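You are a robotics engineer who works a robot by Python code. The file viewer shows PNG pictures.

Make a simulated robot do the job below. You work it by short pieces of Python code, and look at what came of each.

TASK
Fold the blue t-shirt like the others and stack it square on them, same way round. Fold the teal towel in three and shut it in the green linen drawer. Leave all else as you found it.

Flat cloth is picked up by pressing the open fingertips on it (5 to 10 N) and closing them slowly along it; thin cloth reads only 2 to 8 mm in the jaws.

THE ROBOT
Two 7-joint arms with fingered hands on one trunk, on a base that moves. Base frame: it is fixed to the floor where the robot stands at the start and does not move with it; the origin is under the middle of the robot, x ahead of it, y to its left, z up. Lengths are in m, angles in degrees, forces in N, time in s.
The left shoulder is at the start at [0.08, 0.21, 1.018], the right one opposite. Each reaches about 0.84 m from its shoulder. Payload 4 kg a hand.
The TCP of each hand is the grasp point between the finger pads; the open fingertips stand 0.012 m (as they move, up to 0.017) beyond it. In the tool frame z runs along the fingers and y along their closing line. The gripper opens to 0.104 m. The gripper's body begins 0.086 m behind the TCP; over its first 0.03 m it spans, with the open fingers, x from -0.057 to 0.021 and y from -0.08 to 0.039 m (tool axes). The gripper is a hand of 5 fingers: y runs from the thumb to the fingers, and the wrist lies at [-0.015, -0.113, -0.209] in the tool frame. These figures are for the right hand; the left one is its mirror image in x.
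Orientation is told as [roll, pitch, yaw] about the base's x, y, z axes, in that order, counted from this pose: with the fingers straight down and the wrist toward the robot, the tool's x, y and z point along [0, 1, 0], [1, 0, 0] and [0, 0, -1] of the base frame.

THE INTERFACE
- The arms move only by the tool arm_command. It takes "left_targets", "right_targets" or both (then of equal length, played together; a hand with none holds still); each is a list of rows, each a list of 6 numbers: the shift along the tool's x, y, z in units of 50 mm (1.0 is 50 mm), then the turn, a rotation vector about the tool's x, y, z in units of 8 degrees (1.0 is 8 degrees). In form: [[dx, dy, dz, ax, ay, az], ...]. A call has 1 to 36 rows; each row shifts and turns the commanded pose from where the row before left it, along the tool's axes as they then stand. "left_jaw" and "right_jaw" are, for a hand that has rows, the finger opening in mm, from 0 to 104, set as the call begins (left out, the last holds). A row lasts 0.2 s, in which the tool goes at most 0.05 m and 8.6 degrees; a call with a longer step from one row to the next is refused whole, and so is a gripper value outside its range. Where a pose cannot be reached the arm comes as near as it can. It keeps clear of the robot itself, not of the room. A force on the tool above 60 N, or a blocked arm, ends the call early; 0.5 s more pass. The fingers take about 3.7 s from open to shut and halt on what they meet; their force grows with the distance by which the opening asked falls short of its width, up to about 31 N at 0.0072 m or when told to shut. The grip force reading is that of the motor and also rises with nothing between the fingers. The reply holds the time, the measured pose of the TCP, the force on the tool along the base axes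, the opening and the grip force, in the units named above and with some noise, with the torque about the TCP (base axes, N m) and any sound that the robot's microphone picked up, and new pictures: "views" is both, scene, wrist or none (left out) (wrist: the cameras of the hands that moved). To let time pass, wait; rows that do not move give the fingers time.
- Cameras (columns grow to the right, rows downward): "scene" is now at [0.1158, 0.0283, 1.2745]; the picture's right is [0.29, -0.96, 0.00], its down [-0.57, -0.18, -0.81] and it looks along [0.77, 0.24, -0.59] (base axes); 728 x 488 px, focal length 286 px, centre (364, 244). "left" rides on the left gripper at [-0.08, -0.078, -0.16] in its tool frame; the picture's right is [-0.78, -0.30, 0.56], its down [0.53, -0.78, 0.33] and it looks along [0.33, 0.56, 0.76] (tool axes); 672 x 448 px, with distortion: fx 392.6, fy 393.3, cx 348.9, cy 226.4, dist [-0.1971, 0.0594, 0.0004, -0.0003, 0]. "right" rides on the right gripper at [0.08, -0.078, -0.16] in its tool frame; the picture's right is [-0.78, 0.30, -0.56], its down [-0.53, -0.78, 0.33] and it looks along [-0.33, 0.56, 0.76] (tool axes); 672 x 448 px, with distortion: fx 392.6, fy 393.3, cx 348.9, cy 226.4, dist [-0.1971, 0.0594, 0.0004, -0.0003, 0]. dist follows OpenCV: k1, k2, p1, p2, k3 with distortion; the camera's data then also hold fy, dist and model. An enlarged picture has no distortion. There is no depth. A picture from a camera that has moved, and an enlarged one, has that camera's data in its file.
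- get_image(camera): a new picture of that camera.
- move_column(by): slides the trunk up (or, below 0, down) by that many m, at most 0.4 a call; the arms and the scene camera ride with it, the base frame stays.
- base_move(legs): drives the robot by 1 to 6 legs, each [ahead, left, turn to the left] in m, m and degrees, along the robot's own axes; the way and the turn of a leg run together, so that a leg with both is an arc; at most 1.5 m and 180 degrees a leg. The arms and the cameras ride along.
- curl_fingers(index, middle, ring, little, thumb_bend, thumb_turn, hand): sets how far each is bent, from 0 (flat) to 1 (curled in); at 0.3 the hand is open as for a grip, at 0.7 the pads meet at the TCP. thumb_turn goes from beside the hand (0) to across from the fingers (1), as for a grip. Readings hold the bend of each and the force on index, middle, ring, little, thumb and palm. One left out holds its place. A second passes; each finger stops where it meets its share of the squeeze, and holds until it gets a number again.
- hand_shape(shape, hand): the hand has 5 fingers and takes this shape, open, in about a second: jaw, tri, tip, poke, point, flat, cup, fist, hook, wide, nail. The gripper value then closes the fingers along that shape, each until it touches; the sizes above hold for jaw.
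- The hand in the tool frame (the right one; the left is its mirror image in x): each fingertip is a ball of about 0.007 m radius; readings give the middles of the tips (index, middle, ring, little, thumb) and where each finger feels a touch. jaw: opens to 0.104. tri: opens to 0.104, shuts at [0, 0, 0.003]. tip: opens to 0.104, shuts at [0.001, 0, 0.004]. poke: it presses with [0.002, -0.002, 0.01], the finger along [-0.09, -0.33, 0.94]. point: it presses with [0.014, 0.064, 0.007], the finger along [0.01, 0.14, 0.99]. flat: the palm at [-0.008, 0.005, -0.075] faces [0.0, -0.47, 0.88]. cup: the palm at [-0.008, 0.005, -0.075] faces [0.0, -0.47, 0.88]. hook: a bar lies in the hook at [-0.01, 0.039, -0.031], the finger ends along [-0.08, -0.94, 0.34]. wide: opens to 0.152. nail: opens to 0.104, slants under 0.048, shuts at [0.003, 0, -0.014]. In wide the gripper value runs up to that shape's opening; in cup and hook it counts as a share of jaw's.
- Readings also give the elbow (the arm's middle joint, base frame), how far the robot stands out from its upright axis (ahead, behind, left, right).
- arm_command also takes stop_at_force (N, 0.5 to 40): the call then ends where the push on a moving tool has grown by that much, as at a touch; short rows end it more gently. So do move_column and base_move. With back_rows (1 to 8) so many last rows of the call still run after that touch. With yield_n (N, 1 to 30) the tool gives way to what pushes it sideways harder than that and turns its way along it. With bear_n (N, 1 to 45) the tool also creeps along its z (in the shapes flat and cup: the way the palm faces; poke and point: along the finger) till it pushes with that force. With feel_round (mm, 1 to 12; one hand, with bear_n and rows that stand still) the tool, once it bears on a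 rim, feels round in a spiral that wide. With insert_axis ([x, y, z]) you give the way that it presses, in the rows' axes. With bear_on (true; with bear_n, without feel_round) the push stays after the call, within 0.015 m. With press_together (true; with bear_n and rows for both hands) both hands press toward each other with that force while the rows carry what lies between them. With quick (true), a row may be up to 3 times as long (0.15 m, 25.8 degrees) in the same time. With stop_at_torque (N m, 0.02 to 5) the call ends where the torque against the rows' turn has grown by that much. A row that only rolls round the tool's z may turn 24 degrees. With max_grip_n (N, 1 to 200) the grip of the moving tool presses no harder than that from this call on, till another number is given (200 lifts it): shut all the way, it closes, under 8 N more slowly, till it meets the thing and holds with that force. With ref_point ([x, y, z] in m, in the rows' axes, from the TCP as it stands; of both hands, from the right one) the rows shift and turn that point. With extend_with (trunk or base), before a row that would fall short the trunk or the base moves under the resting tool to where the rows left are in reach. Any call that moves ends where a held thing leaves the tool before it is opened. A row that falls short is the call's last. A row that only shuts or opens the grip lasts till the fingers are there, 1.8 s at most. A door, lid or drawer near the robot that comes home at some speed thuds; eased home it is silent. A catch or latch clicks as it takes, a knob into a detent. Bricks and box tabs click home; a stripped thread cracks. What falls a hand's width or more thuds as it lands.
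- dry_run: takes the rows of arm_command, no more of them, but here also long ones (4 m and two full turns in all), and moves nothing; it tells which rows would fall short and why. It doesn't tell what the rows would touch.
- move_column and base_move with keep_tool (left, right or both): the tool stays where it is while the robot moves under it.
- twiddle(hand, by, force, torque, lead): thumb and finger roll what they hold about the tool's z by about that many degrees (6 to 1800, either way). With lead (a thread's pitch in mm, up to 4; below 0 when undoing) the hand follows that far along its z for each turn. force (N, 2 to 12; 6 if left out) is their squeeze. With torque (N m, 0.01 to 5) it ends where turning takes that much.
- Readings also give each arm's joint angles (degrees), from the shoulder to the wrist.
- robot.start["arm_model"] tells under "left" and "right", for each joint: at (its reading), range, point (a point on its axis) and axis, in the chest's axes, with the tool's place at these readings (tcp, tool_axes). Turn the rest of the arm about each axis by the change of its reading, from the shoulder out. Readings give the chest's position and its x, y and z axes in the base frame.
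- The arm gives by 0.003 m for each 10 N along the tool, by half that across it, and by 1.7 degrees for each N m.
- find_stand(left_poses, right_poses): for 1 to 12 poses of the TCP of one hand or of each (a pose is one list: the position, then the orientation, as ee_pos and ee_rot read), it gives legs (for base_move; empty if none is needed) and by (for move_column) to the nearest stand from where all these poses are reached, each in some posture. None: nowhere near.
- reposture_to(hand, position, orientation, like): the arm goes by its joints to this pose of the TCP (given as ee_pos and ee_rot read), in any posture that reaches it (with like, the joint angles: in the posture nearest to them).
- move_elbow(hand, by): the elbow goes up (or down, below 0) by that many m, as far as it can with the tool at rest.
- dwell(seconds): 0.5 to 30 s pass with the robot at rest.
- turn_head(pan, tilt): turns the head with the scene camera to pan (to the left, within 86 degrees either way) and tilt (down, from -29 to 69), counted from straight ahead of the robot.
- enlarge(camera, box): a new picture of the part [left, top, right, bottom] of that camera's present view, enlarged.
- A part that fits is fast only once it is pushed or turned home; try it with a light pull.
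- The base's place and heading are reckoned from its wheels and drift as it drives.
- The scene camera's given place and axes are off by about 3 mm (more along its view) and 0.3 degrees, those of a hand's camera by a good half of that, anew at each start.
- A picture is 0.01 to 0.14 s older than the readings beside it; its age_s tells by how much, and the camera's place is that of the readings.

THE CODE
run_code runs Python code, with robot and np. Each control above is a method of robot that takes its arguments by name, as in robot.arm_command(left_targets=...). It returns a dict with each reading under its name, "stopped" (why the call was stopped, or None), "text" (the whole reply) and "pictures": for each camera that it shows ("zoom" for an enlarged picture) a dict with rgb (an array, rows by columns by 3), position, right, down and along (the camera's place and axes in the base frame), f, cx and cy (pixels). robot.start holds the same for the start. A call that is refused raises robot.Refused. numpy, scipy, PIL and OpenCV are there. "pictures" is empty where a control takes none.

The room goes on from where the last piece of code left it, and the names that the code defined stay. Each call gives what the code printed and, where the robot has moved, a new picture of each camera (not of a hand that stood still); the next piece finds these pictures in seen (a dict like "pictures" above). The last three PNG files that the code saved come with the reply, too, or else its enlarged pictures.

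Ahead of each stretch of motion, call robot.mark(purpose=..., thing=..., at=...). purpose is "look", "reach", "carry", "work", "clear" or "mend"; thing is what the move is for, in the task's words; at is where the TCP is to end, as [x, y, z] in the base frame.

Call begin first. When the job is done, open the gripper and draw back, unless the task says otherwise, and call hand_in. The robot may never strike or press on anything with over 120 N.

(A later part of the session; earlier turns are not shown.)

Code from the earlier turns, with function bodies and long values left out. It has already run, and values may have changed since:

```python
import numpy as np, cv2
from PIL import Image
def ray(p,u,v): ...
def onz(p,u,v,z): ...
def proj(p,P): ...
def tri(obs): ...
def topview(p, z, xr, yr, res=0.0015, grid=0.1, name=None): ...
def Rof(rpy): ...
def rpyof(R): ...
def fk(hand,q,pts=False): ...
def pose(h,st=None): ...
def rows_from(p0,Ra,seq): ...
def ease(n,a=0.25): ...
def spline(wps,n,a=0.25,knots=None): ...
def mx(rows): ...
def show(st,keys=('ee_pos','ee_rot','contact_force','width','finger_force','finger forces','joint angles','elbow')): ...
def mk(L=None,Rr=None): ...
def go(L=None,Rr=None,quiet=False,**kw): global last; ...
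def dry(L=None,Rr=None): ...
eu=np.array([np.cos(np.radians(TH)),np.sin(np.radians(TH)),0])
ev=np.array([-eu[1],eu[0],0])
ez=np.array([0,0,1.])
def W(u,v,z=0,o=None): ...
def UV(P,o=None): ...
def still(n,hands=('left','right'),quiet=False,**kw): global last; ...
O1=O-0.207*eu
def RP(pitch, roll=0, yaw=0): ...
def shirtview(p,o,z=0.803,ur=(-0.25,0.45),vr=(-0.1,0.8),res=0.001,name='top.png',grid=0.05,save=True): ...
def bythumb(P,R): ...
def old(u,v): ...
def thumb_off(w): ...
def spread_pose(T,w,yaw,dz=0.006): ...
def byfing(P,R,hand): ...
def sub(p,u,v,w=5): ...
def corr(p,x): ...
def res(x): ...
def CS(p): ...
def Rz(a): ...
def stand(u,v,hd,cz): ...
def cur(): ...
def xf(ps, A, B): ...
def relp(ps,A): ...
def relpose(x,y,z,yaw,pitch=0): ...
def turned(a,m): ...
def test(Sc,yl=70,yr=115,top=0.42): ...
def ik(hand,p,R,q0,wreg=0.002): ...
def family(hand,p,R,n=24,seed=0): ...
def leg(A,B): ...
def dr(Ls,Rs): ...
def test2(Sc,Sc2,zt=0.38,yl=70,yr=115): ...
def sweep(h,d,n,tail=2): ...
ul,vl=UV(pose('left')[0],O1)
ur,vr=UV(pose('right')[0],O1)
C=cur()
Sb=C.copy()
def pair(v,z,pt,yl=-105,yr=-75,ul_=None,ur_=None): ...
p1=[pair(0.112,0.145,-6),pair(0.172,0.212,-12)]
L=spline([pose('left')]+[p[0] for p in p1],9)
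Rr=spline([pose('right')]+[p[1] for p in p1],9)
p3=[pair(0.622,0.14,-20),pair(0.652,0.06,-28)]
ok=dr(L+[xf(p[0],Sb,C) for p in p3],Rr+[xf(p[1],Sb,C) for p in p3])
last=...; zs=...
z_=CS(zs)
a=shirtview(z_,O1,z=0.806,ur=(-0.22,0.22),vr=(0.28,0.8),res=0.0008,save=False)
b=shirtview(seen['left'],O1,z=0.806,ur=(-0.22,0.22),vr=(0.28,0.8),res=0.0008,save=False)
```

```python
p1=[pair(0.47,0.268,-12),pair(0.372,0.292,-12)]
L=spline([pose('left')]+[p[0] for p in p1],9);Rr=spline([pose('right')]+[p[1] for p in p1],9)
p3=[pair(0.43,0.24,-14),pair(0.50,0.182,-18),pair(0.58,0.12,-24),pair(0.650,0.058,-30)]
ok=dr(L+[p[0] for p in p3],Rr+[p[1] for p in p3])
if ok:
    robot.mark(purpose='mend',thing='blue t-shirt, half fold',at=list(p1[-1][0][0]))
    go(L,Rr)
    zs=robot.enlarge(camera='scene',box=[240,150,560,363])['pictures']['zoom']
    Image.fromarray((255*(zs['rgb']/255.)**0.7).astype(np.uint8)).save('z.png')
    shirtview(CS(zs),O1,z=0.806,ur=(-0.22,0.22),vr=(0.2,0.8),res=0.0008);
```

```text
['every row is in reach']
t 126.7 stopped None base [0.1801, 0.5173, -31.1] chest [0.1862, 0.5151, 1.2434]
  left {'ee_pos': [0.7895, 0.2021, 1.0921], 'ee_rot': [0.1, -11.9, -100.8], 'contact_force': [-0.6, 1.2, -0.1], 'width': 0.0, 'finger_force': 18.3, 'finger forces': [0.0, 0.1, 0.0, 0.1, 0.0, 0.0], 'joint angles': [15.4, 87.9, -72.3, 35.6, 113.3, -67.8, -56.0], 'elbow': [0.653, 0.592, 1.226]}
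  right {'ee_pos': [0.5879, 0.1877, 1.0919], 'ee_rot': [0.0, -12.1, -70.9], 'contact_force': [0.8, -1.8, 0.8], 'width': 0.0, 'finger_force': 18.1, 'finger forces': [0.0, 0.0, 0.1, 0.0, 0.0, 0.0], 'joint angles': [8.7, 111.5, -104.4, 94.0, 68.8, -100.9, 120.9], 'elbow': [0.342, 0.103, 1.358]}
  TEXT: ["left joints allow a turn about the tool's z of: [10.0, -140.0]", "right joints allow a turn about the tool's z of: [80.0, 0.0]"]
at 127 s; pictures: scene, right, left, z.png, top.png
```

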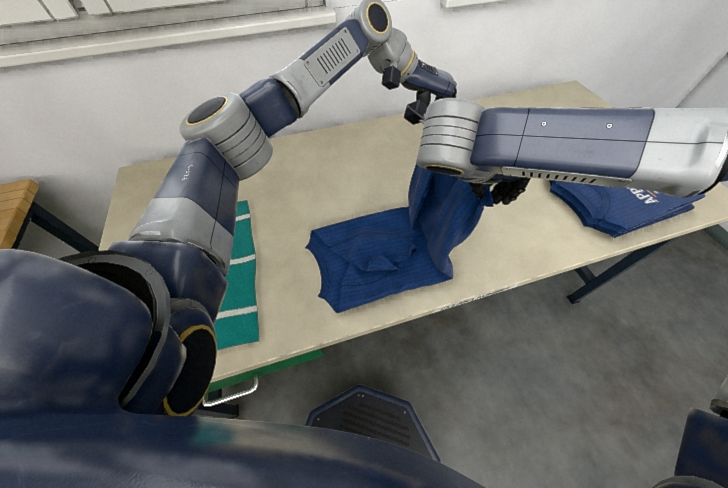

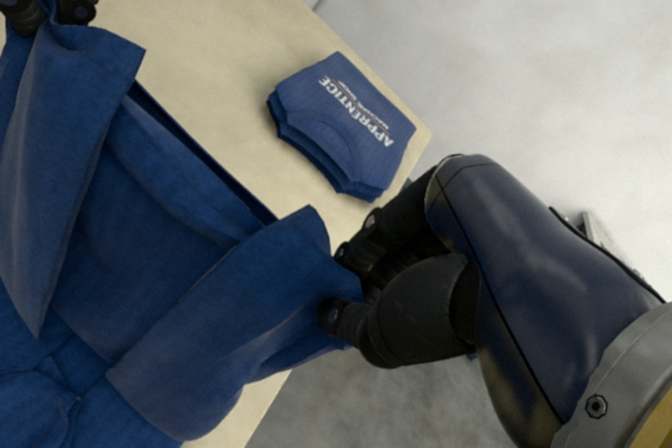

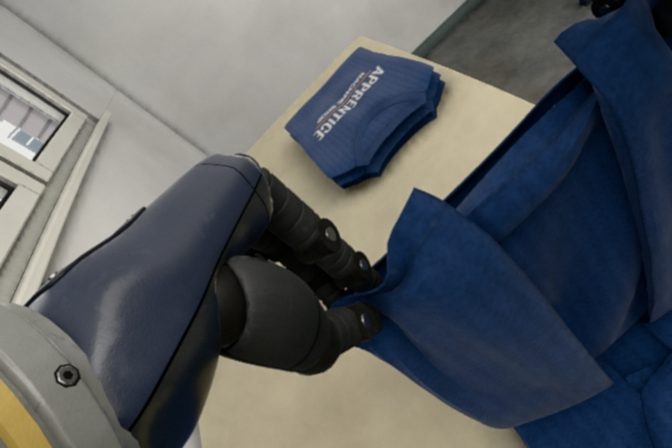

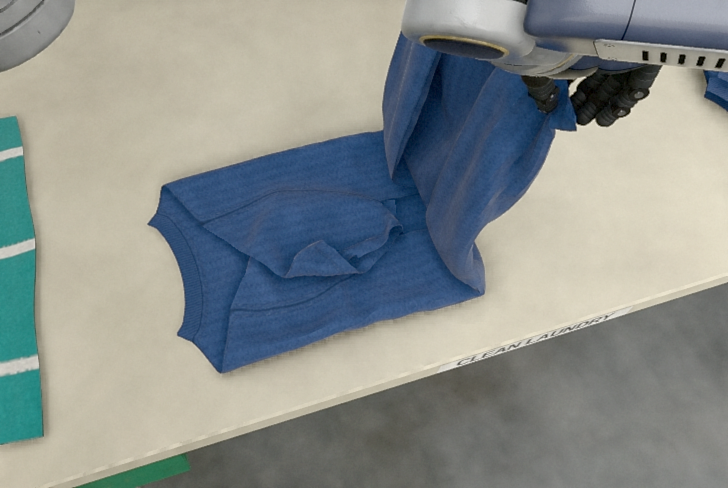

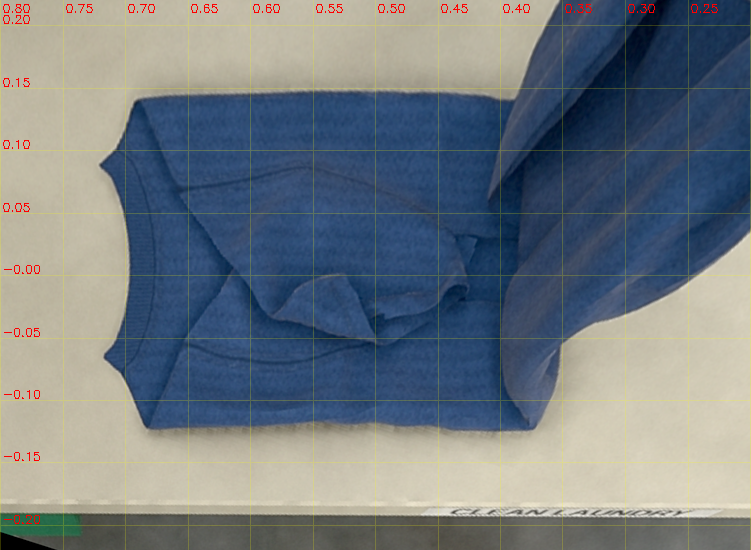

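```python
p3=[pair(0.42,0.238,-14),pair(0.50,0.172,-18),pair(0.58,0.112,-24),pair(0.648,0.056,-30)]
L=spline([pose('left')]+[p[0] for p in p3],18);Rr=spline([pose('right')]+[p[1] for p in p3],18)
if dr(L,Rr):
    robot.mark(purpose='work',thing='blue t-shirt, hem up to the shoulders',at=list(p3[-1][0][0]))
    go(L,Rr)
    zs=robot.enlarge(camera='scene',box=[270,170,510,330])['pictures']['zoom']
    Image.fromarray((255*(zs['rgb']/255.)**0.7).astype(np.uint8)).save('z.png')
    shirtview(CS(zs),O1,z=0.81,ur=(-0.22,0.22),vr=(0.25,0.8),res=0.0008);
```

```text
['every row is in reach']
t 131.5 stopped None base [0.1801, 0.5173, -31.0] chest [0.1859, 0.518, 1.2432]
  left {'ee_pos': [0.7713, 0.4797, 0.8557], 'ee_rot': [-0.4, -29.7, -100.8], 'contact_force': [1.6, -0.1, 0.4], 'width': 0.0, 'finger_force': 18.2, 'finger forces': [0.1, 0.1, 0.1, 0.0, 0.1, 0.0], 'joint angles': [60.2, 50.2, -72.4, 48.3, 117.9, -77.7, -100.6], 'elbow': [0.549, 0.782, 1.046]}
  right {'ee_pos': [0.5696, 0.4661, 0.8574], 'ee_rot': [0.2, -29.6, -71.0], 'contact_force': [1.7, -3.0, -0.9], 'width': 0.0, 'finger_force': 18.0, 'finger forces': [0.0, 0.1, 0.0, 0.0, 0.0, 0.1], 'joint angles': [-59.9, 71.1, -122.2, 36.0, 63.0, -109.2, 143.0], 'elbow': [0.402, 0.419, 1.156]}
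  TEXT: ["left joints allow a turn about the tool's z of: [80.0, -60.0]", "right joints allow a turn about the tool's z of: [20.0, -130.0]"]
at 132 s; pictures: scene, right, left, z.png, top.png
```

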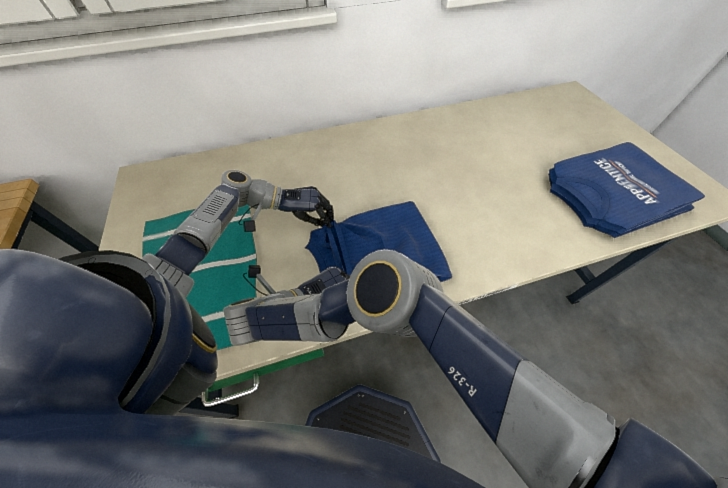

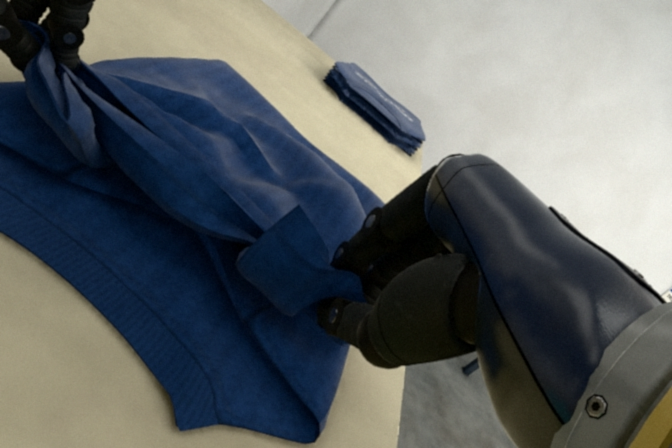

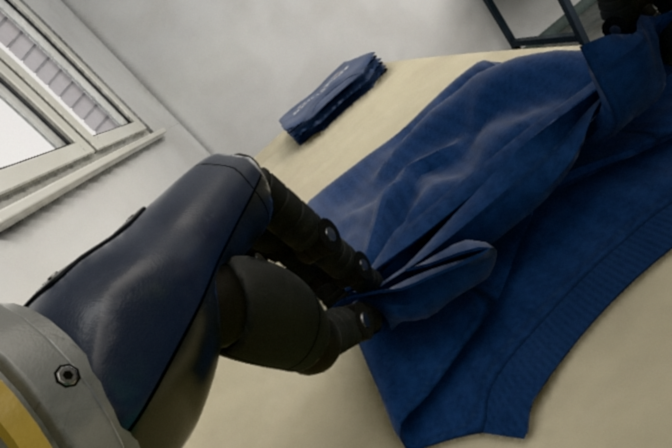

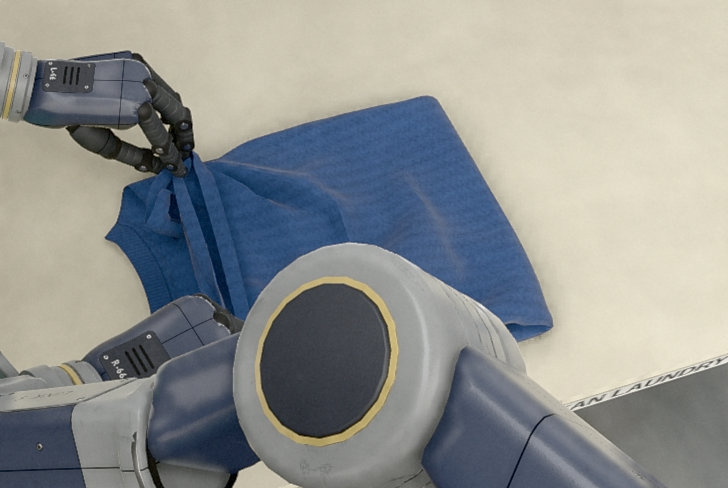

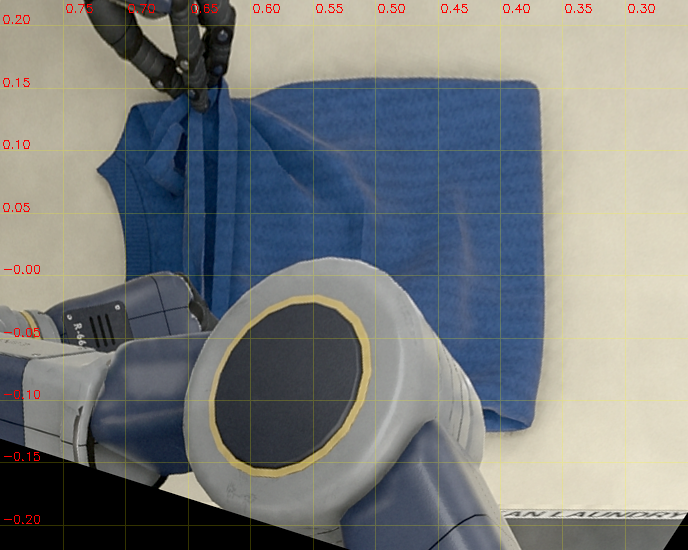

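```python
p=pair(0.658,0.048,-32)
go(spline([pose('left'),p[0]],2),spline([pose('right'),p[1]],2),quiet=True)
p=pair(0.640,0.062,0,ul_=ul-0.004,ur_=ur+0.004)
L=[pose('left')]*2+spline([pose('left'),p[0]],6);Rr=[pose('right')]*2+spline([pose('right'),p[1]],6)
robot.mark(purpose='clear',thing='blue t-shirt, hem',at=list(p[0][0]))
if dr(L,Rr):
    go(L,Rr,left_jaw=50,right_jaw=50)
    zs=robot.enlarge(camera='scene',box=[270,170,510,330])['pictures']['zoom']
    Image.fromarray((255*(zs['rgb']/255.)**0.7).astype(np.uint8)).save('z.png')
    a=shirtview(robot.get_image(camera='left')['pictures']['left'],O1,z=0.82,ur=(-0.15,0.2),vr=(0.5,0.76),res=0.0005,save=False)
    b=shirtview(robot.get_image(camera='right')['pictures']['right'],O1,z=0.82,ur=(-0.15,0.2),vr=(0.5,0.76),res=0.0005,save=False)
    Image.fromarray(np.hstack([a,b])).save('h.png')
```

```text
TEXT: ["left joints allow a turn about the tool's z of: [70.0, -70.0]", "right joints allow a turn about the tool's z of: [10.0, -140.0]"]
['every row is in reach']
t 135.9 stopped None base [0.1801, 0.5173, -31.1] chest [0.1861, 0.5175, 1.2443]
  left {'ee_pos': [0.7671, 0.4705, 0.8626], 'ee_rot': [-0.1, 0.0, -100.7], 'contact_force': [-1.0, 0.8, -1.7], 'width': 0.0502, 'finger_force': 0.2, 'finger forces': [0.1, 0.1, 0.0, 0.1, 0.0, 0.0], 'joint angles': [57.5, 62.5, -86.6, 67.0, 97.7, -65.7, -68.9], 'elbow': [0.589, 0.791, 1.105]}
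  right {'ee_pos': [0.574, 0.4555, 0.8609], 'ee_rot': [0.2, -0.1, -70.9], 'contact_force': [-0.7, -2.0, -1.0], 'width': 0.0498, 'finger_force': 0.0, 'finger forces': [0.0, 0.0, 0.1, 0.1, 0.0, 0.0], 'joint angles': [-34.6, 78.7, -111.3, 63.0, 65.8, -95.4, 143.7], 'elbow': [0.438, 0.295, 1.193]}
  TEXT: ["left joints allow a turn about the tool's z of: [110.0, -220.0]", "right joints allow a turn about the tool's z of: [60.0, -360.0]"]
at 136 s; pictures: scene, right, left, z.png, h.png
```

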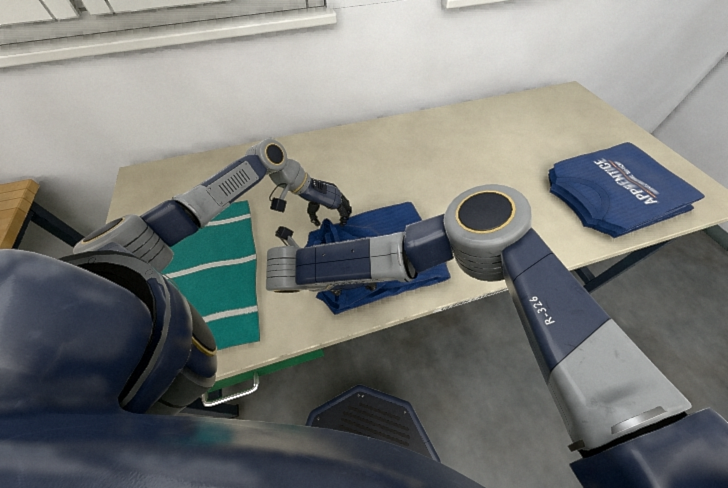

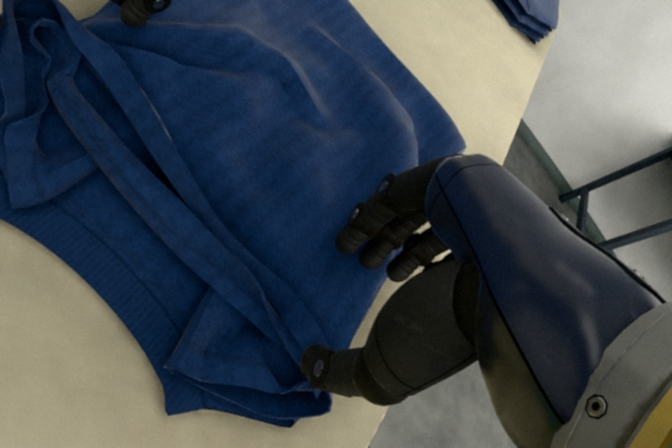

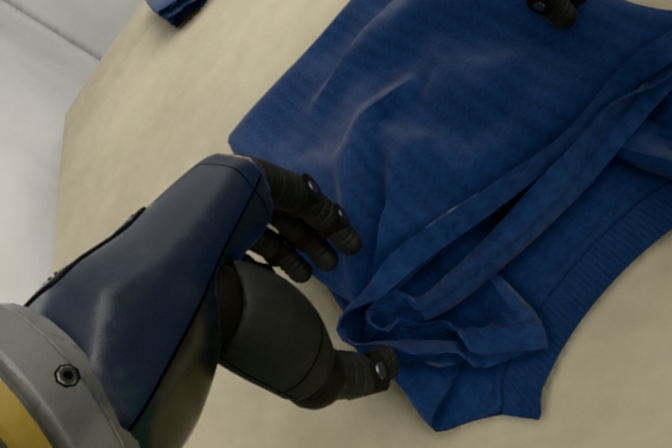

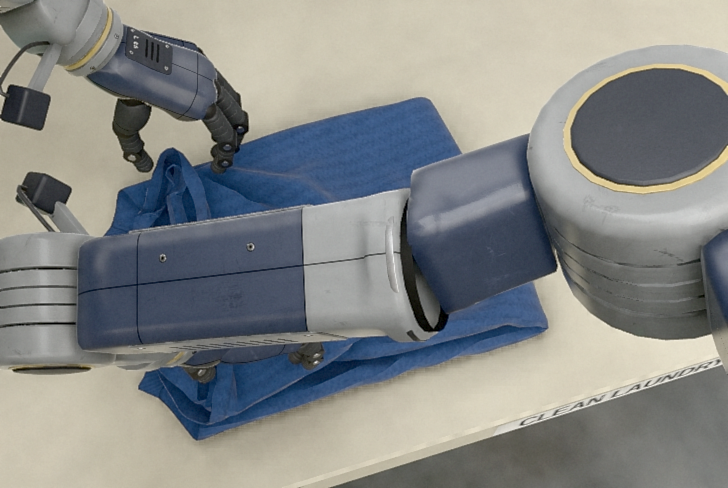

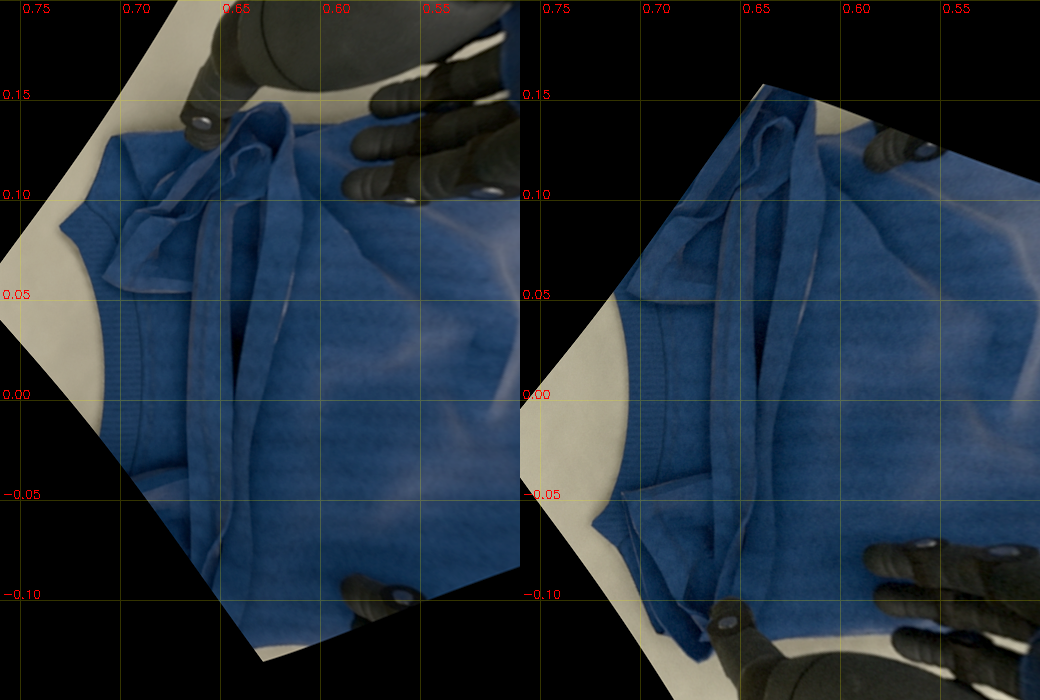

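```python
def byf(u,v,z,pt,yaw,hand):
    R=RP(pt,0,yaw); off=np.array([0.011 if hand=='left' else -0.011,0.033,0.004]); return (W(u,v,z,O1)-R@off,R)
wl=[pose('left'),byf(0.112,0.595,0.034,10,-103,'left'),byf(0.112,0.612,0.025,14,-103,'left'),byf(0.114,0.66,0.025,14,-103,'left'),byf(0.116,0.695,0.024,14,-103,'left'),byf(0.116,0.712,0.055,8,-104,'left')]
wr=[pose('right'),byf(-0.080,0.597,0.034,10,-75,'right'),byf(-0.080,0.614,0.025,14,-75,'right'),byf(-0.080,0.66,0.024,14,-75,'right'),byf(-0.082,0.695,0.024,14,-75,'right'),byf(-0.084,0.712,0.055,8,-75,'right')]
kn=[0,0.18,0.32,0.6,0.83,1]
L=spline(wl,16,knots=kn,a=0.1);Rr=spline(wr,16,knots=kn,a=0.1)
if dr(L,Rr):
    robot.mark(purpose='work',thing='blue t-shirt, hem edge',at=list(wl[-1][0]))
    go(L,Rr)
    zs=robot.enlarge(camera='scene',box=[270,170,510,330])['pictures']['zoom']
    Image.fromarray((255*(zs['rgb']/255.)**0.7).astype(np.uint8)).save('z.png')
    a=shirtview(robot.get_image(camera='left')['pictures']['left'],O1,z=0.815,ur=(-0.15,0.2),vr=(0.5,0.78),res=0.0005,save=False)
    b=shirtview(robot.get_image(camera='right')['pictures']['right'],O1,z=0.815,ur=(-0.15,0.2),vr=(0.5,0.78),res=0.0005,save=False)
    Image.fromarray(np.hstack([a,b])).save('h.png')
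```

```text
['every row is in reach']
t 139.5 stopped None base [0.1801, 0.5173, -31.0] chest [0.1862, 0.5181, 1.2426]
  left {'ee_pos': [0.7636, 0.5772, 0.8631], 'ee_rot': [0.1, 8.0, -100.3], 'contact_force': [-1.9, 0.3, -1.3], 'width': 0.0505, 'finger_force': 0.1, 'finger forces': [0.0, 0.1, 0.0, 0.0, 0.0, 0.0], 'joint angles': [70.8, 66.2, -91.6, 73.6, 94.8, -70.6, -71.0], 'elbow': [0.559, 0.846, 1.122]}
  right {'ee_pos': [0.5682, 0.5636, 0.864], 'ee_rot': [0.1, 8.2, -70.8], 'contact_force': [0.6, -1.7, -1.1], 'width': 0.0498, 'finger_force': 0.1, 'finger forces': [0.0, 0.0, 0.0, 0.0, 0.0, 0.0], 'joint angles': [-49.0, 78.1, -104.7, 47.4, 71.7, -92.9, 140.1], 'elbow': [0.428, 0.367, 1.186]}
  TEXT: ["left joints allow a turn about the tool's z of: [120.0, -90.0]", "right joints allow a turn about the tool's z of: [40.0, -130.0]"]
at 140 s; pictures: scene, right, left, z.png, h.png
```

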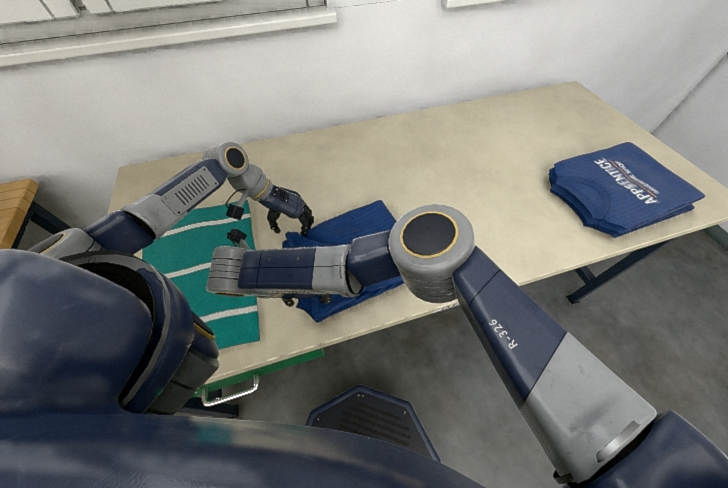

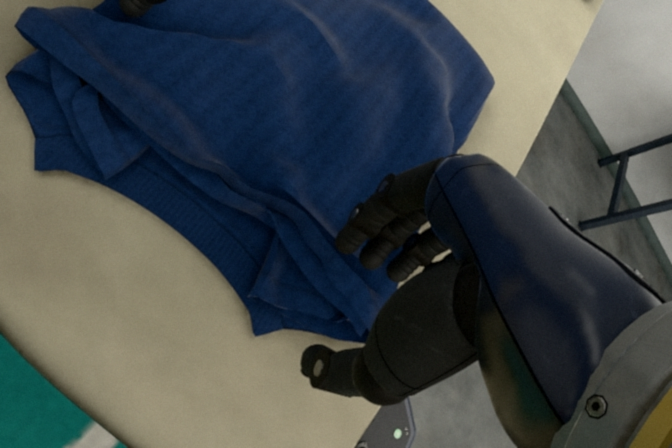

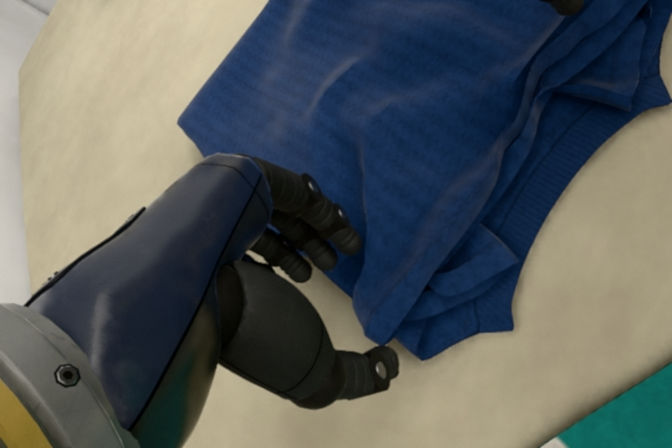

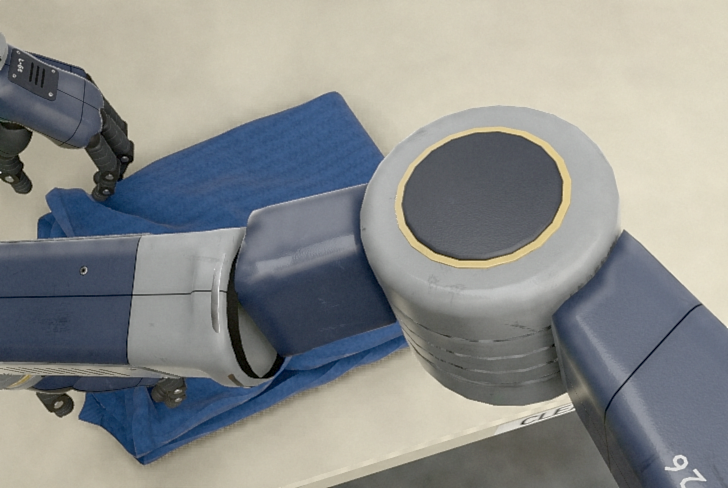

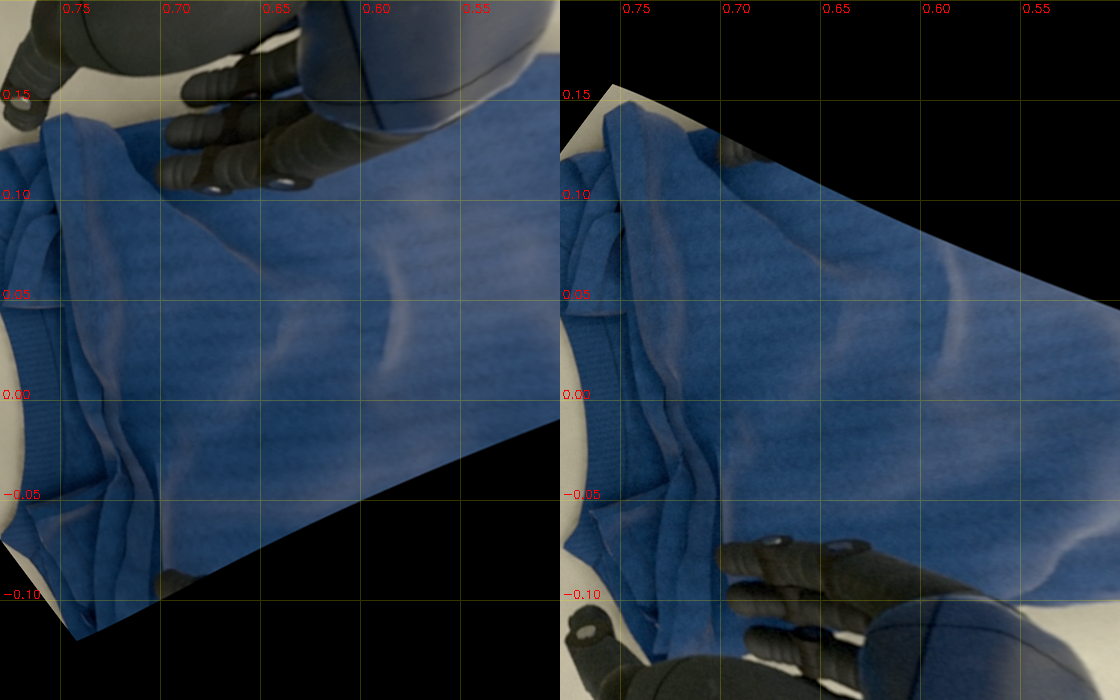

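```python
pl_,pr_=seen['left'],seen['right']; z_=CS(zs)
for n,ob in [('fold far corner',[(pl_,177,123),(z_,334,92)]),('fold near corner',[(pr_,495,82)]),('collar far tip',[(pl_,513,331),(pr_,35,170)]),('collar near tip',[(pl_,671,104),(pr_,254,336),(z_,78,416)]),
             ('shoulder far',[(pl_,423,361),(pr_,6,76),(z_,38,221)]),('shoulder near',[(z_,144,464)]),('hem far corner',[(pl_,380,344),(pr_,17,14),(z_,47,191)]),('far flap corner',[(pl_,519,260),(pr_,105,179)]),('near flap corner',[(pl_,630,110),(pr_,250,293)])]:
    if len(ob)>1: X,e=tri(ob)
    else: X=onz(*ob[0],0.806);e=None
    print(n,UV(X,O1),round(X[2],3),e)
ims=[shirtview(p,O1,z=0.815,ur=(-0.2,0.22),vr=(0.38,0.83),res=0.0009,save=False) for p in (z_,pl_,pr_)]
Image.fromarray(np.hstack(ims)).save('h.png')
za=robot.enlarge(camera='left',box=[340,0,672,380])['pictures']['zoom'];zb=robot.enlarge(camera='right',box=[0,0,420,350])['pictures']['zoom']
Image.fromarray((255*(za['rgb']/255.)**0.55).astype(np.uint8)).save('l.png');Image.fromarray((255*(zb['rgb']/255.)**0.55).astype(np.uint8)).save('r.png')
```

```text
fold far corner [0.166 0.474] 0.838 [0.0012, 0.0012]
fold near corner [-0.0945  0.4094] 0.806 None
collar far tip [0.0778 0.8003] 0.794 [0.0013, 0.0013]
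collar near tip [-0.0753  0.7774] 0.803 [0.0013, 0.001, 0.0009]
shoulder far [0.129  0.7788] 0.8 [0.0013, 0.0018, 0.0007]
shoulder near [-0.131   0.7339] 0.806 None
hem far corner [0.1302 0.7618] 0.838 [0.0024, 0.0022, 0.0003]
far flap corner [0.0468 0.7759] 0.804 [0.0006, 0.0006]
near flap corner [-0.0556  0.7642] 0.811 [0.0019, 0.0019]
at 140 s; pictures: h.png, l.png, r.png
```

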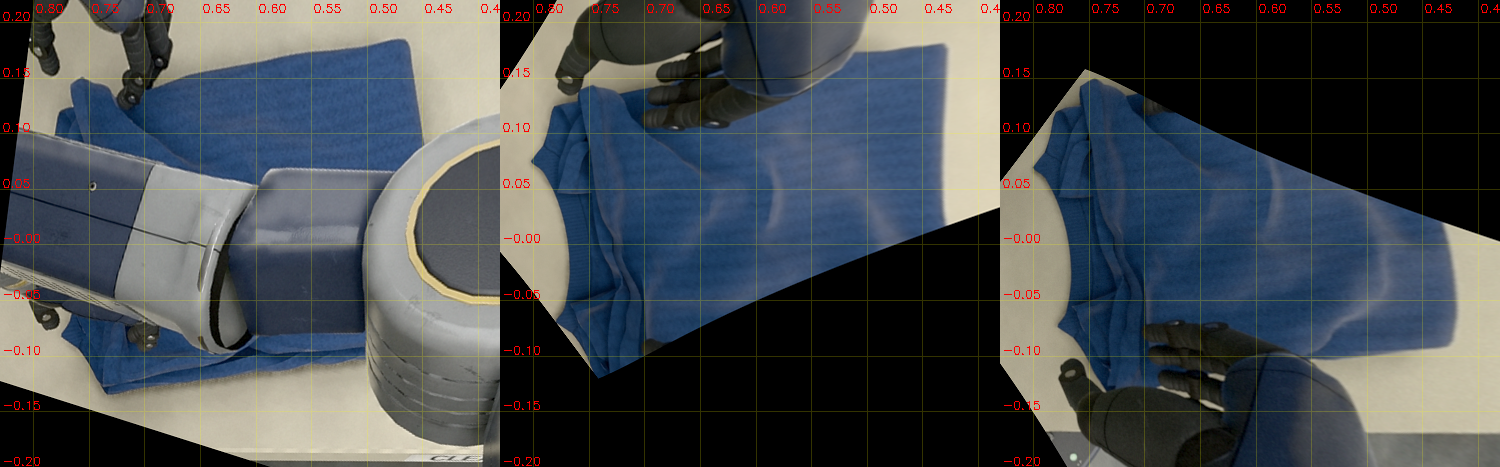

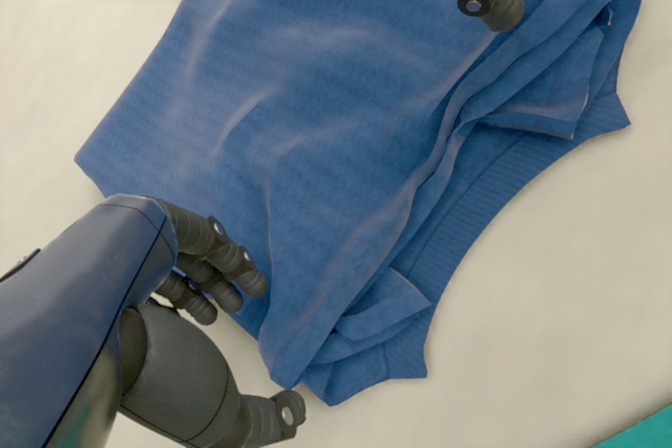

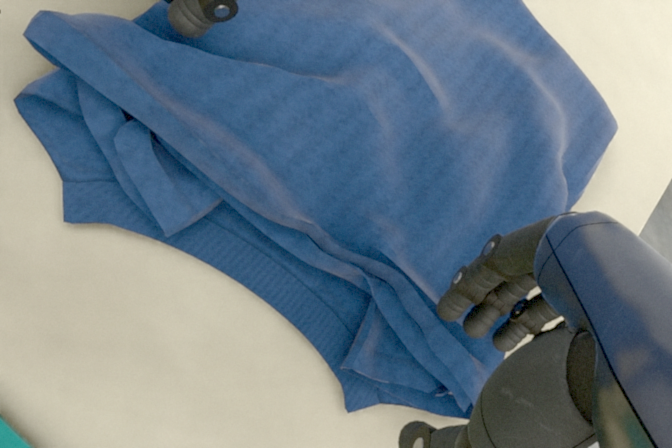

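```python
AN=7.5; ea=Rz(AN)@eu; eb=Rz(AN)@ev; OP=W(0.0015,0.787,0,O1)
def PK(a,b,z=0): return OP+a*ea+b*eb+z*ez
def AB(P): d=np.array(P)-OP; return np.array([d@ea,d@eb])
print('far edge',[AB(onz(pl_,u,v,0.803)) for u,v in [(513,331),(478,334),(450,347),(423,361)]])
print('far edge R',[AB(onz(pr_,u,v,0.803)) for u,v in [(35,170),(35,137),(20,105),(6,76)]])
print('near edge',[AB(onz(pr_,u,v,0.803)) for u,v in [(254,336),(283,329),(320,334),(355,342)]],AB(onz(z_,144,464,0.803)))
print(AB(pose('left')[0]),AB(pose('right')[0]))
```

```text
far edge [array([0.0766, 0.0053]), array([ 0.0907, -0.0085]), array([ 0.1074, -0.0161]), array([ 0.125, -0.023])]
far edge R [array([0.0736, 0.0032]), array([ 0.0872, -0.0102]), array([ 0.1061, -0.0183]), array([ 0.1233, -0.0258])]
near edge [array([-0.0785,  0.0002]), array([-0.0913, -0.0135]), array([-0.1141, -0.0249]), array([-0.139 , -0.0347])] [-0.1372 -0.0353]
[ 0.1059 -0.055 ] [-0.0882 -0.0291]
at 140 s; pictures: none, as the robot has not moved
```

```python
YL3,YR3=-97.5,-67.5
cl=PK(0.100,-0.037);cr=PK(-0.106,-0.045)
robot.mark(purpose='reach',thing='folded blue t-shirt, both shoulders',at=list(cl+0.016*ez-0.027*eb))
L=spline([pose('left'),(cl+0.055*ez-0.004*eb,RP(-2,0,YL3)),(cl+0.021*ez,RP(-5,0,YL3))],7)
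Rr=spline([pose('right'),(cr+0.055*ez-0.002*eb,RP(-2,0,YR3)),(cr+0.021*ez,RP(-5,0,YR3))],7)
if dr(L,Rr):
    go(L,Rr,left_jaw=54,right_jaw=54,quiet=True)
    still(5,bear_n=8)
    print(last['left_fingertips'],last['right_fingertips'])
```

```text
['every row is in reach']
  TEXT: ["left joints allow a turn about the tool's z of: [110.0, -90.0]", "right joints allow a turn about the tool's z of: [30.0, -120.0]"]
t 143.6 stopped None base [0.1801, 0.5173, -31.0] chest [0.1842, 0.5185, 1.2439]
  left {'ee_pos': [0.7533, 0.5926, 0.8173], 'ee_rot': [0.0, -5.4, -93.0], 'contact_force': [0.1, 0.6, 7.2], 'width': 0.054, 'finger_force': 0.1, 'finger forces': [0.0, 0.0, 0.0, 0.0, 0.0, 0.0], 'joint angles': [79.6, 55.0, -90.0, 67.2, 100.6, -67.4, -84.3], 'elbow': [0.508, 0.852, 1.072]}
  right {'ee_pos': [0.5546, 0.5445, 0.8158], 'ee_rot': [-0.1, -5.3, -63.4], 'contact_force': [-1.2, -0.4, 7.0], 'width': 0.0543, 'finger_force': 0.1, 'finger forces': [0.0, 0.0, 0.1, 0.1, 0.0, 0.0], 'joint angles': [-56.0, 71.6, -111.6, 42.7, 63.6, -93.6, 140.2], 'elbow': [0.41, 0.399, 1.156]}
[[-0.0065, 0.0336, 0.0037], [0.0111, 0.0334, 0.0048], [0.027, 0.0343, 0.0009], [0.0413, 0.0365, -0.0119], [0.0, -0.0348, 0.0031]] [[0.0062, 0.0339, 0.0036], [-0.0114, 0.0335, 0.0044], [-0.0276, 0.0337, -0.0003], [-0.0416, 0.0376, -0.0123], [0.0006, -0.0354, 0.0021]]
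at 144 s; pictures: scene, right, left
```

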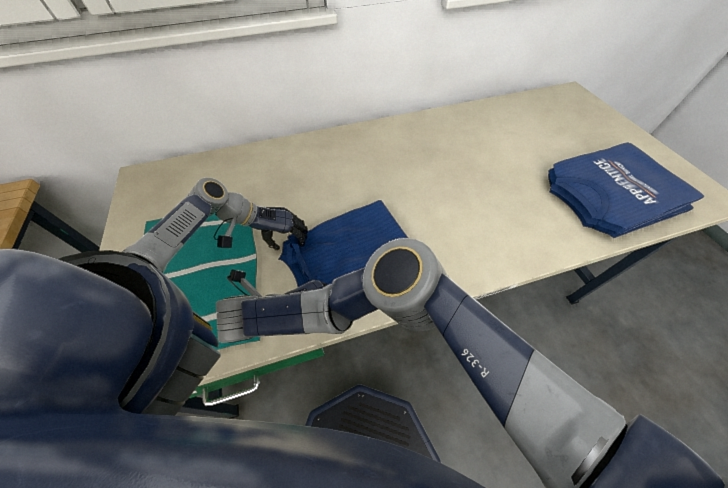

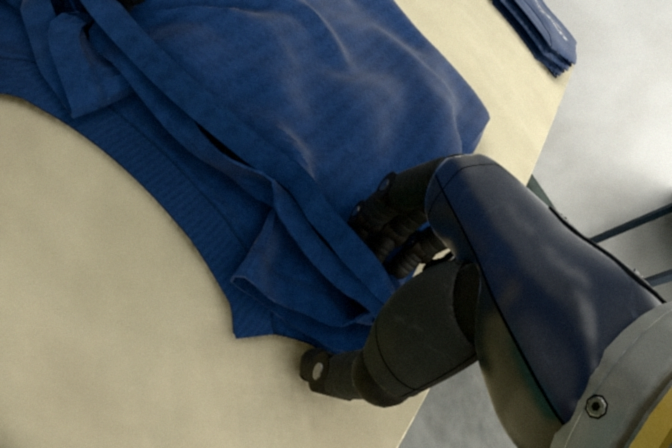

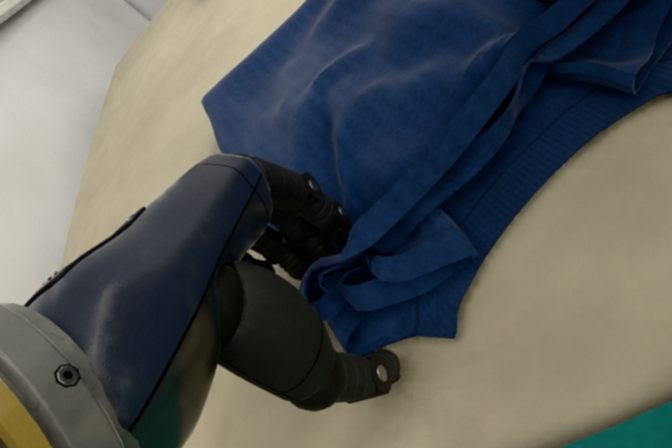

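```python
def fpose(Fp,w,pt,yaw):
    R=RP(pt,0,yaw); return (Fp-R@np.array([0,w/2+0.007,0.004]),R)
FL=pose('left')[0]+pose('left')[1]@np.array([0,0.034,0.004]);FR=pose('right')[0]+pose('right')[1]@np.array([0,0.034,0.004])
go([fpose(FL,0.054,p_,YL3) for p_ in (-7.5,-9.5,-9.5)],[fpose(FR,0.054,p_,YR3) for p_ in (-7.5,-9.5,-9.5)],bear_n=8)
ws=[max(0.0,0.054-0.0056*(i+1)) for i in range(12)]
pts=[-min(19,np.degrees(np.arcsin(min(1,0.0115/(w+0.015))))) for w in ws]; print(np.round(pts,1))
FL=pose('left')[0]+pose('left')[1]@np.array([0,0.034,0.004]);FR=pose('right')[0]+pose('right')[1]@np.array([0,0.034,0.004])
go([fpose(FL,w,p_,YL3) for w,p_ in zip(ws,pts)],[fpose(FR,w,p_,YR3) for w,p_ in zip(ws,pts)],bear_n=8,left_jaw=0,right_jaw=0,max_grip_n=20)
print(last['left_fingertips'],last['right_fingertips'])
za=robot.enlarge(camera='left',box=[270,150,540,400])['pictures']['zoom'];zb=robot.enlarge(camera='right',box=[160,170,430,420])['pictures']['zoom']
Image.fromarray((255*(za['rgb']/255.)**0.55).astype(np.uint8)).save('l.png');Image.fromarray((255*(zb['rgb']/255.)**0.55).astype(np.uint8)).save('r.png')
```

```text
t 144.8 stopped None base [0.1801, 0.5173, -31.0] chest [0.1831, 0.5183, 1.2439]
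  left {'ee_pos': [0.7536, 0.5932, 0.8174], 'ee_rot': [0.2, -8.7, -93.5], 'contact_force': [-1.5, 0.8, 10.1], 'width': 0.054, 'finger_force': 0.0, 'finger forces': [0.1, 0.0, 0.0, 0.0, 8.8, 0.0], 'joint angles': [79.9, 53.7, -88.2, 64.7, 103.1, -69.1, -88.6], 'elbow': [0.504, 0.85, 1.066]}
  right {'ee_pos': [0.5547, 0.5459, 0.817], 'ee_rot': [0.3, -8.8, -63.3], 'contact_force': [-1.0, -2.0, 9.8], 'width': 0.0532, 'finger_force': 0.0, 'finger forces': [0.0, 0.1, 0.0, 0.0, 9.6, 0.0], 'joint angles': [-59.1, 70.8, -112.3, 39.3, 62.6, -95.2, 140.2], 'elbow': [0.403, 0.413, 1.152]}
  TEXT: ["left joints allow a turn about the tool's z of: [100.0, -80.0]", "right joints allow a turn about the tool's z of: [20.0, -120.0]"]
[-10.5 -11.5 -12.7 -14.3 -16.3 -19.  -19.  -19.  -19.  -19.  -19.  -19. ]
t 147.8 stopped None base [0.1801, 0.5173, -31.1] chest [0.1846, 0.5186, 1.2439]
  left {'ee_pos': [0.7518, 0.5678, 0.8219], 'ee_rot': [-0.2, -19.4, -93.5], 'contact_force': [0.1, 0.1, 3.6], 'width': 0.0004, 'finger_force': 20.1, 'finger forces': [0.0, 0.1, 0.0, 0.0, 0.0, 0.0], 'joint angles': [78.7, 49.0, -83.1, 60.1, 109.4, -72.5, -95.9], 'elbow': [0.497, 0.834, 1.045]}
  right {'ee_pos': [0.5679, 0.522, 0.8189], 'ee_rot': [-0.1, -19.6, -63.3], 'contact_force': [1.5, 2.1, 7.1], 'width': 0.0, 'finger_force': 19.7, 'finger forces': [0.1, 0.0, 0.0, 0.0, 0.0, 0.0], 'joint angles': [-64.0, 68.0, -115.5, 31.1, 59.1, -99.2, 138.2], 'elbow': [0.388, 0.433, 1.14]}
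  TEXT: ["left joints allow a turn about the tool's z of: [90.0, -90.0]", "right joints allow a turn about the tool's z of: [20.0, -120.0]"]
[[-0.0074, -0.0005, 0.0036], [0.0091, 0.0003, 0.0044], [0.0268, -0.0003, 0.0004], [0.0414, 0.0018, -0.0123], [-0.0025, -0.0187, 0.0018]] [[0.0066, 0.0034, 0.0039], [-0.0142, 0.0027, 0.0051], [-0.0272, 0.0003, 0.0003], [-0.0435, 0.0014, -0.0123], [-0.0006, -0.0137, 0.004]]
at 148 s; pictures: scene, right, left, l.png, r.png
```

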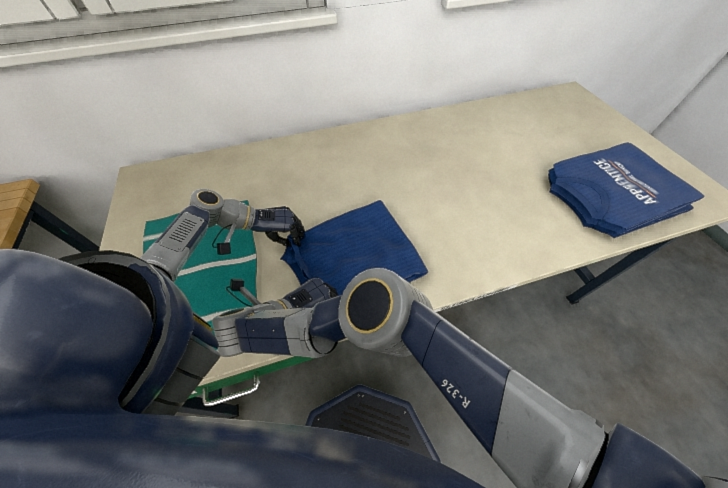

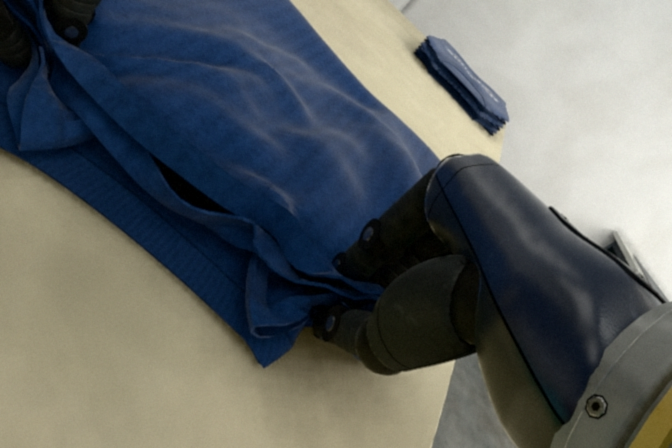

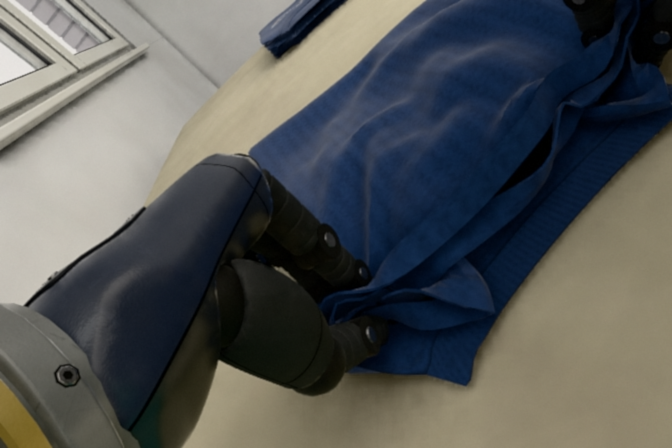

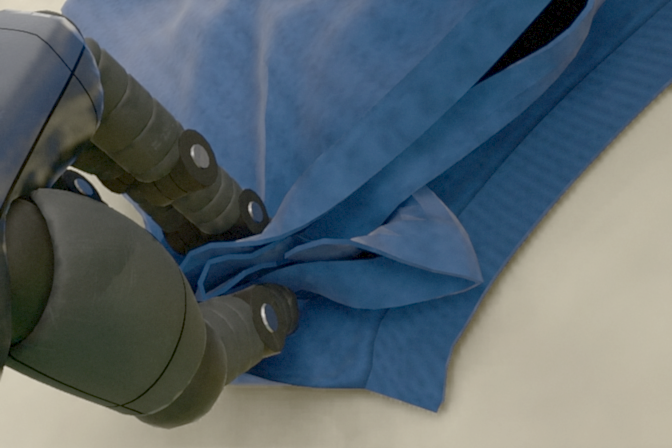

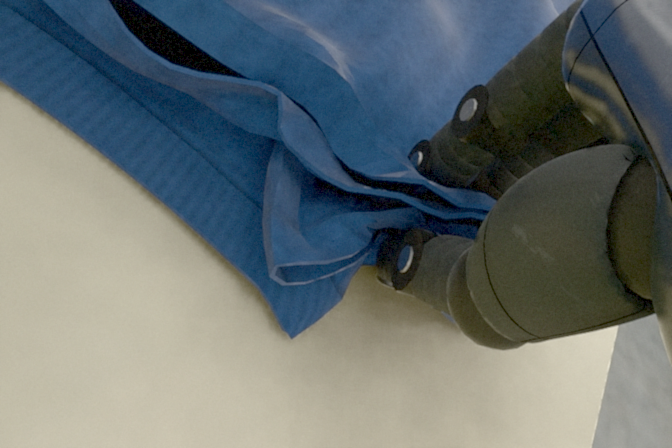

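```python
robot.mark(purpose='mend',thing='folded blue t-shirt, far shoulder',at=list(cl+0.018*ez))
pl,Rl=pose('left')
go([(pl+0.006*ez,Rl),(pl+0.012*ez,Rl)],None,quiet=True)
go(spline([pose('left'),(PK(0.102,-0.040,0.032),RP(-10,0,YL3))],4),None,left_jaw=58)
p=robot.get_image(camera='left')['pictures']['left']
za=robot.enlarge(camera='left',box=[270,150,540,420])['pictures']['zoom']
Image.fromarray((255*(za['rgb']/255.)**0.55).astype(np.uint8)).save('l.png')
shirtview(p,O1,z=0.803,ur=(0.0,0.2),vr=(0.62,0.85),res=0.0004,name='h.png')
for t in last['left_fingertips']:
    P=pose('left')[0]+pose('left')[1]@np.array(t); print(UV(P,O1),AB(P),P[2])
```

```text
TEXT: ["left joints allow a turn about the tool's z of: [100.0, -90.0]"]
t 150.2 stopped None base [0.1801, 0.5173, -31.0] chest [0.1851, 0.5188, 1.2438]
  left {'ee_pos': [0.7566, 0.5907, 0.8322], 'ee_rot': [0.2, -10.2, -93.5], 'contact_force': [-0.5, -0.3, -1.1], 'width': 0.0578, 'finger_force': 0.0, 'finger forces': [0.0, 0.0, 0.1, 0.1, 0.0, 0.0], 'joint angles': [80.2, 53.5, -85.6, 66.1, 102.7, -71.1, -87.5], 'elbow': [0.502, 0.849, 1.064]}
  right {'ee_pos': [0.568, 0.5221, 0.8189], 'ee_rot': [-0.1, -19.6, -63.2], 'contact_force': [1.5, 1.5, 6.7], 'width': 0.0, 'finger_force': 19.3, 'finger forces': [0.1, 0.1, 0.1, 0.1, 0.0, 0.0], 'joint angles': [-64.0, 68.0, -115.5, 31.2, 59.1, -99.2, 138.2], 'elbow': [0.388, 0.433, 1.14]}
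  TEXT: ["left joints allow a turn about the tool's z of: [100.0, -90.0]"]
[0.097 0.725] [ 0.0866 -0.0739] 0.8342417119303698
[0.1135 0.7231] [ 0.1027 -0.0779] 0.8352652220991947
[0.1305 0.7208] [ 0.1192 -0.0825] 0.8388929353803325
[0.1456 0.7186] [ 0.1339 -0.0866] 0.8510646495668446
[0.1127 0.7969] [ 0.1115 -0.0047] 0.8226976840288472
at 150 s; pictures: scene, left, l.png, h.png
```

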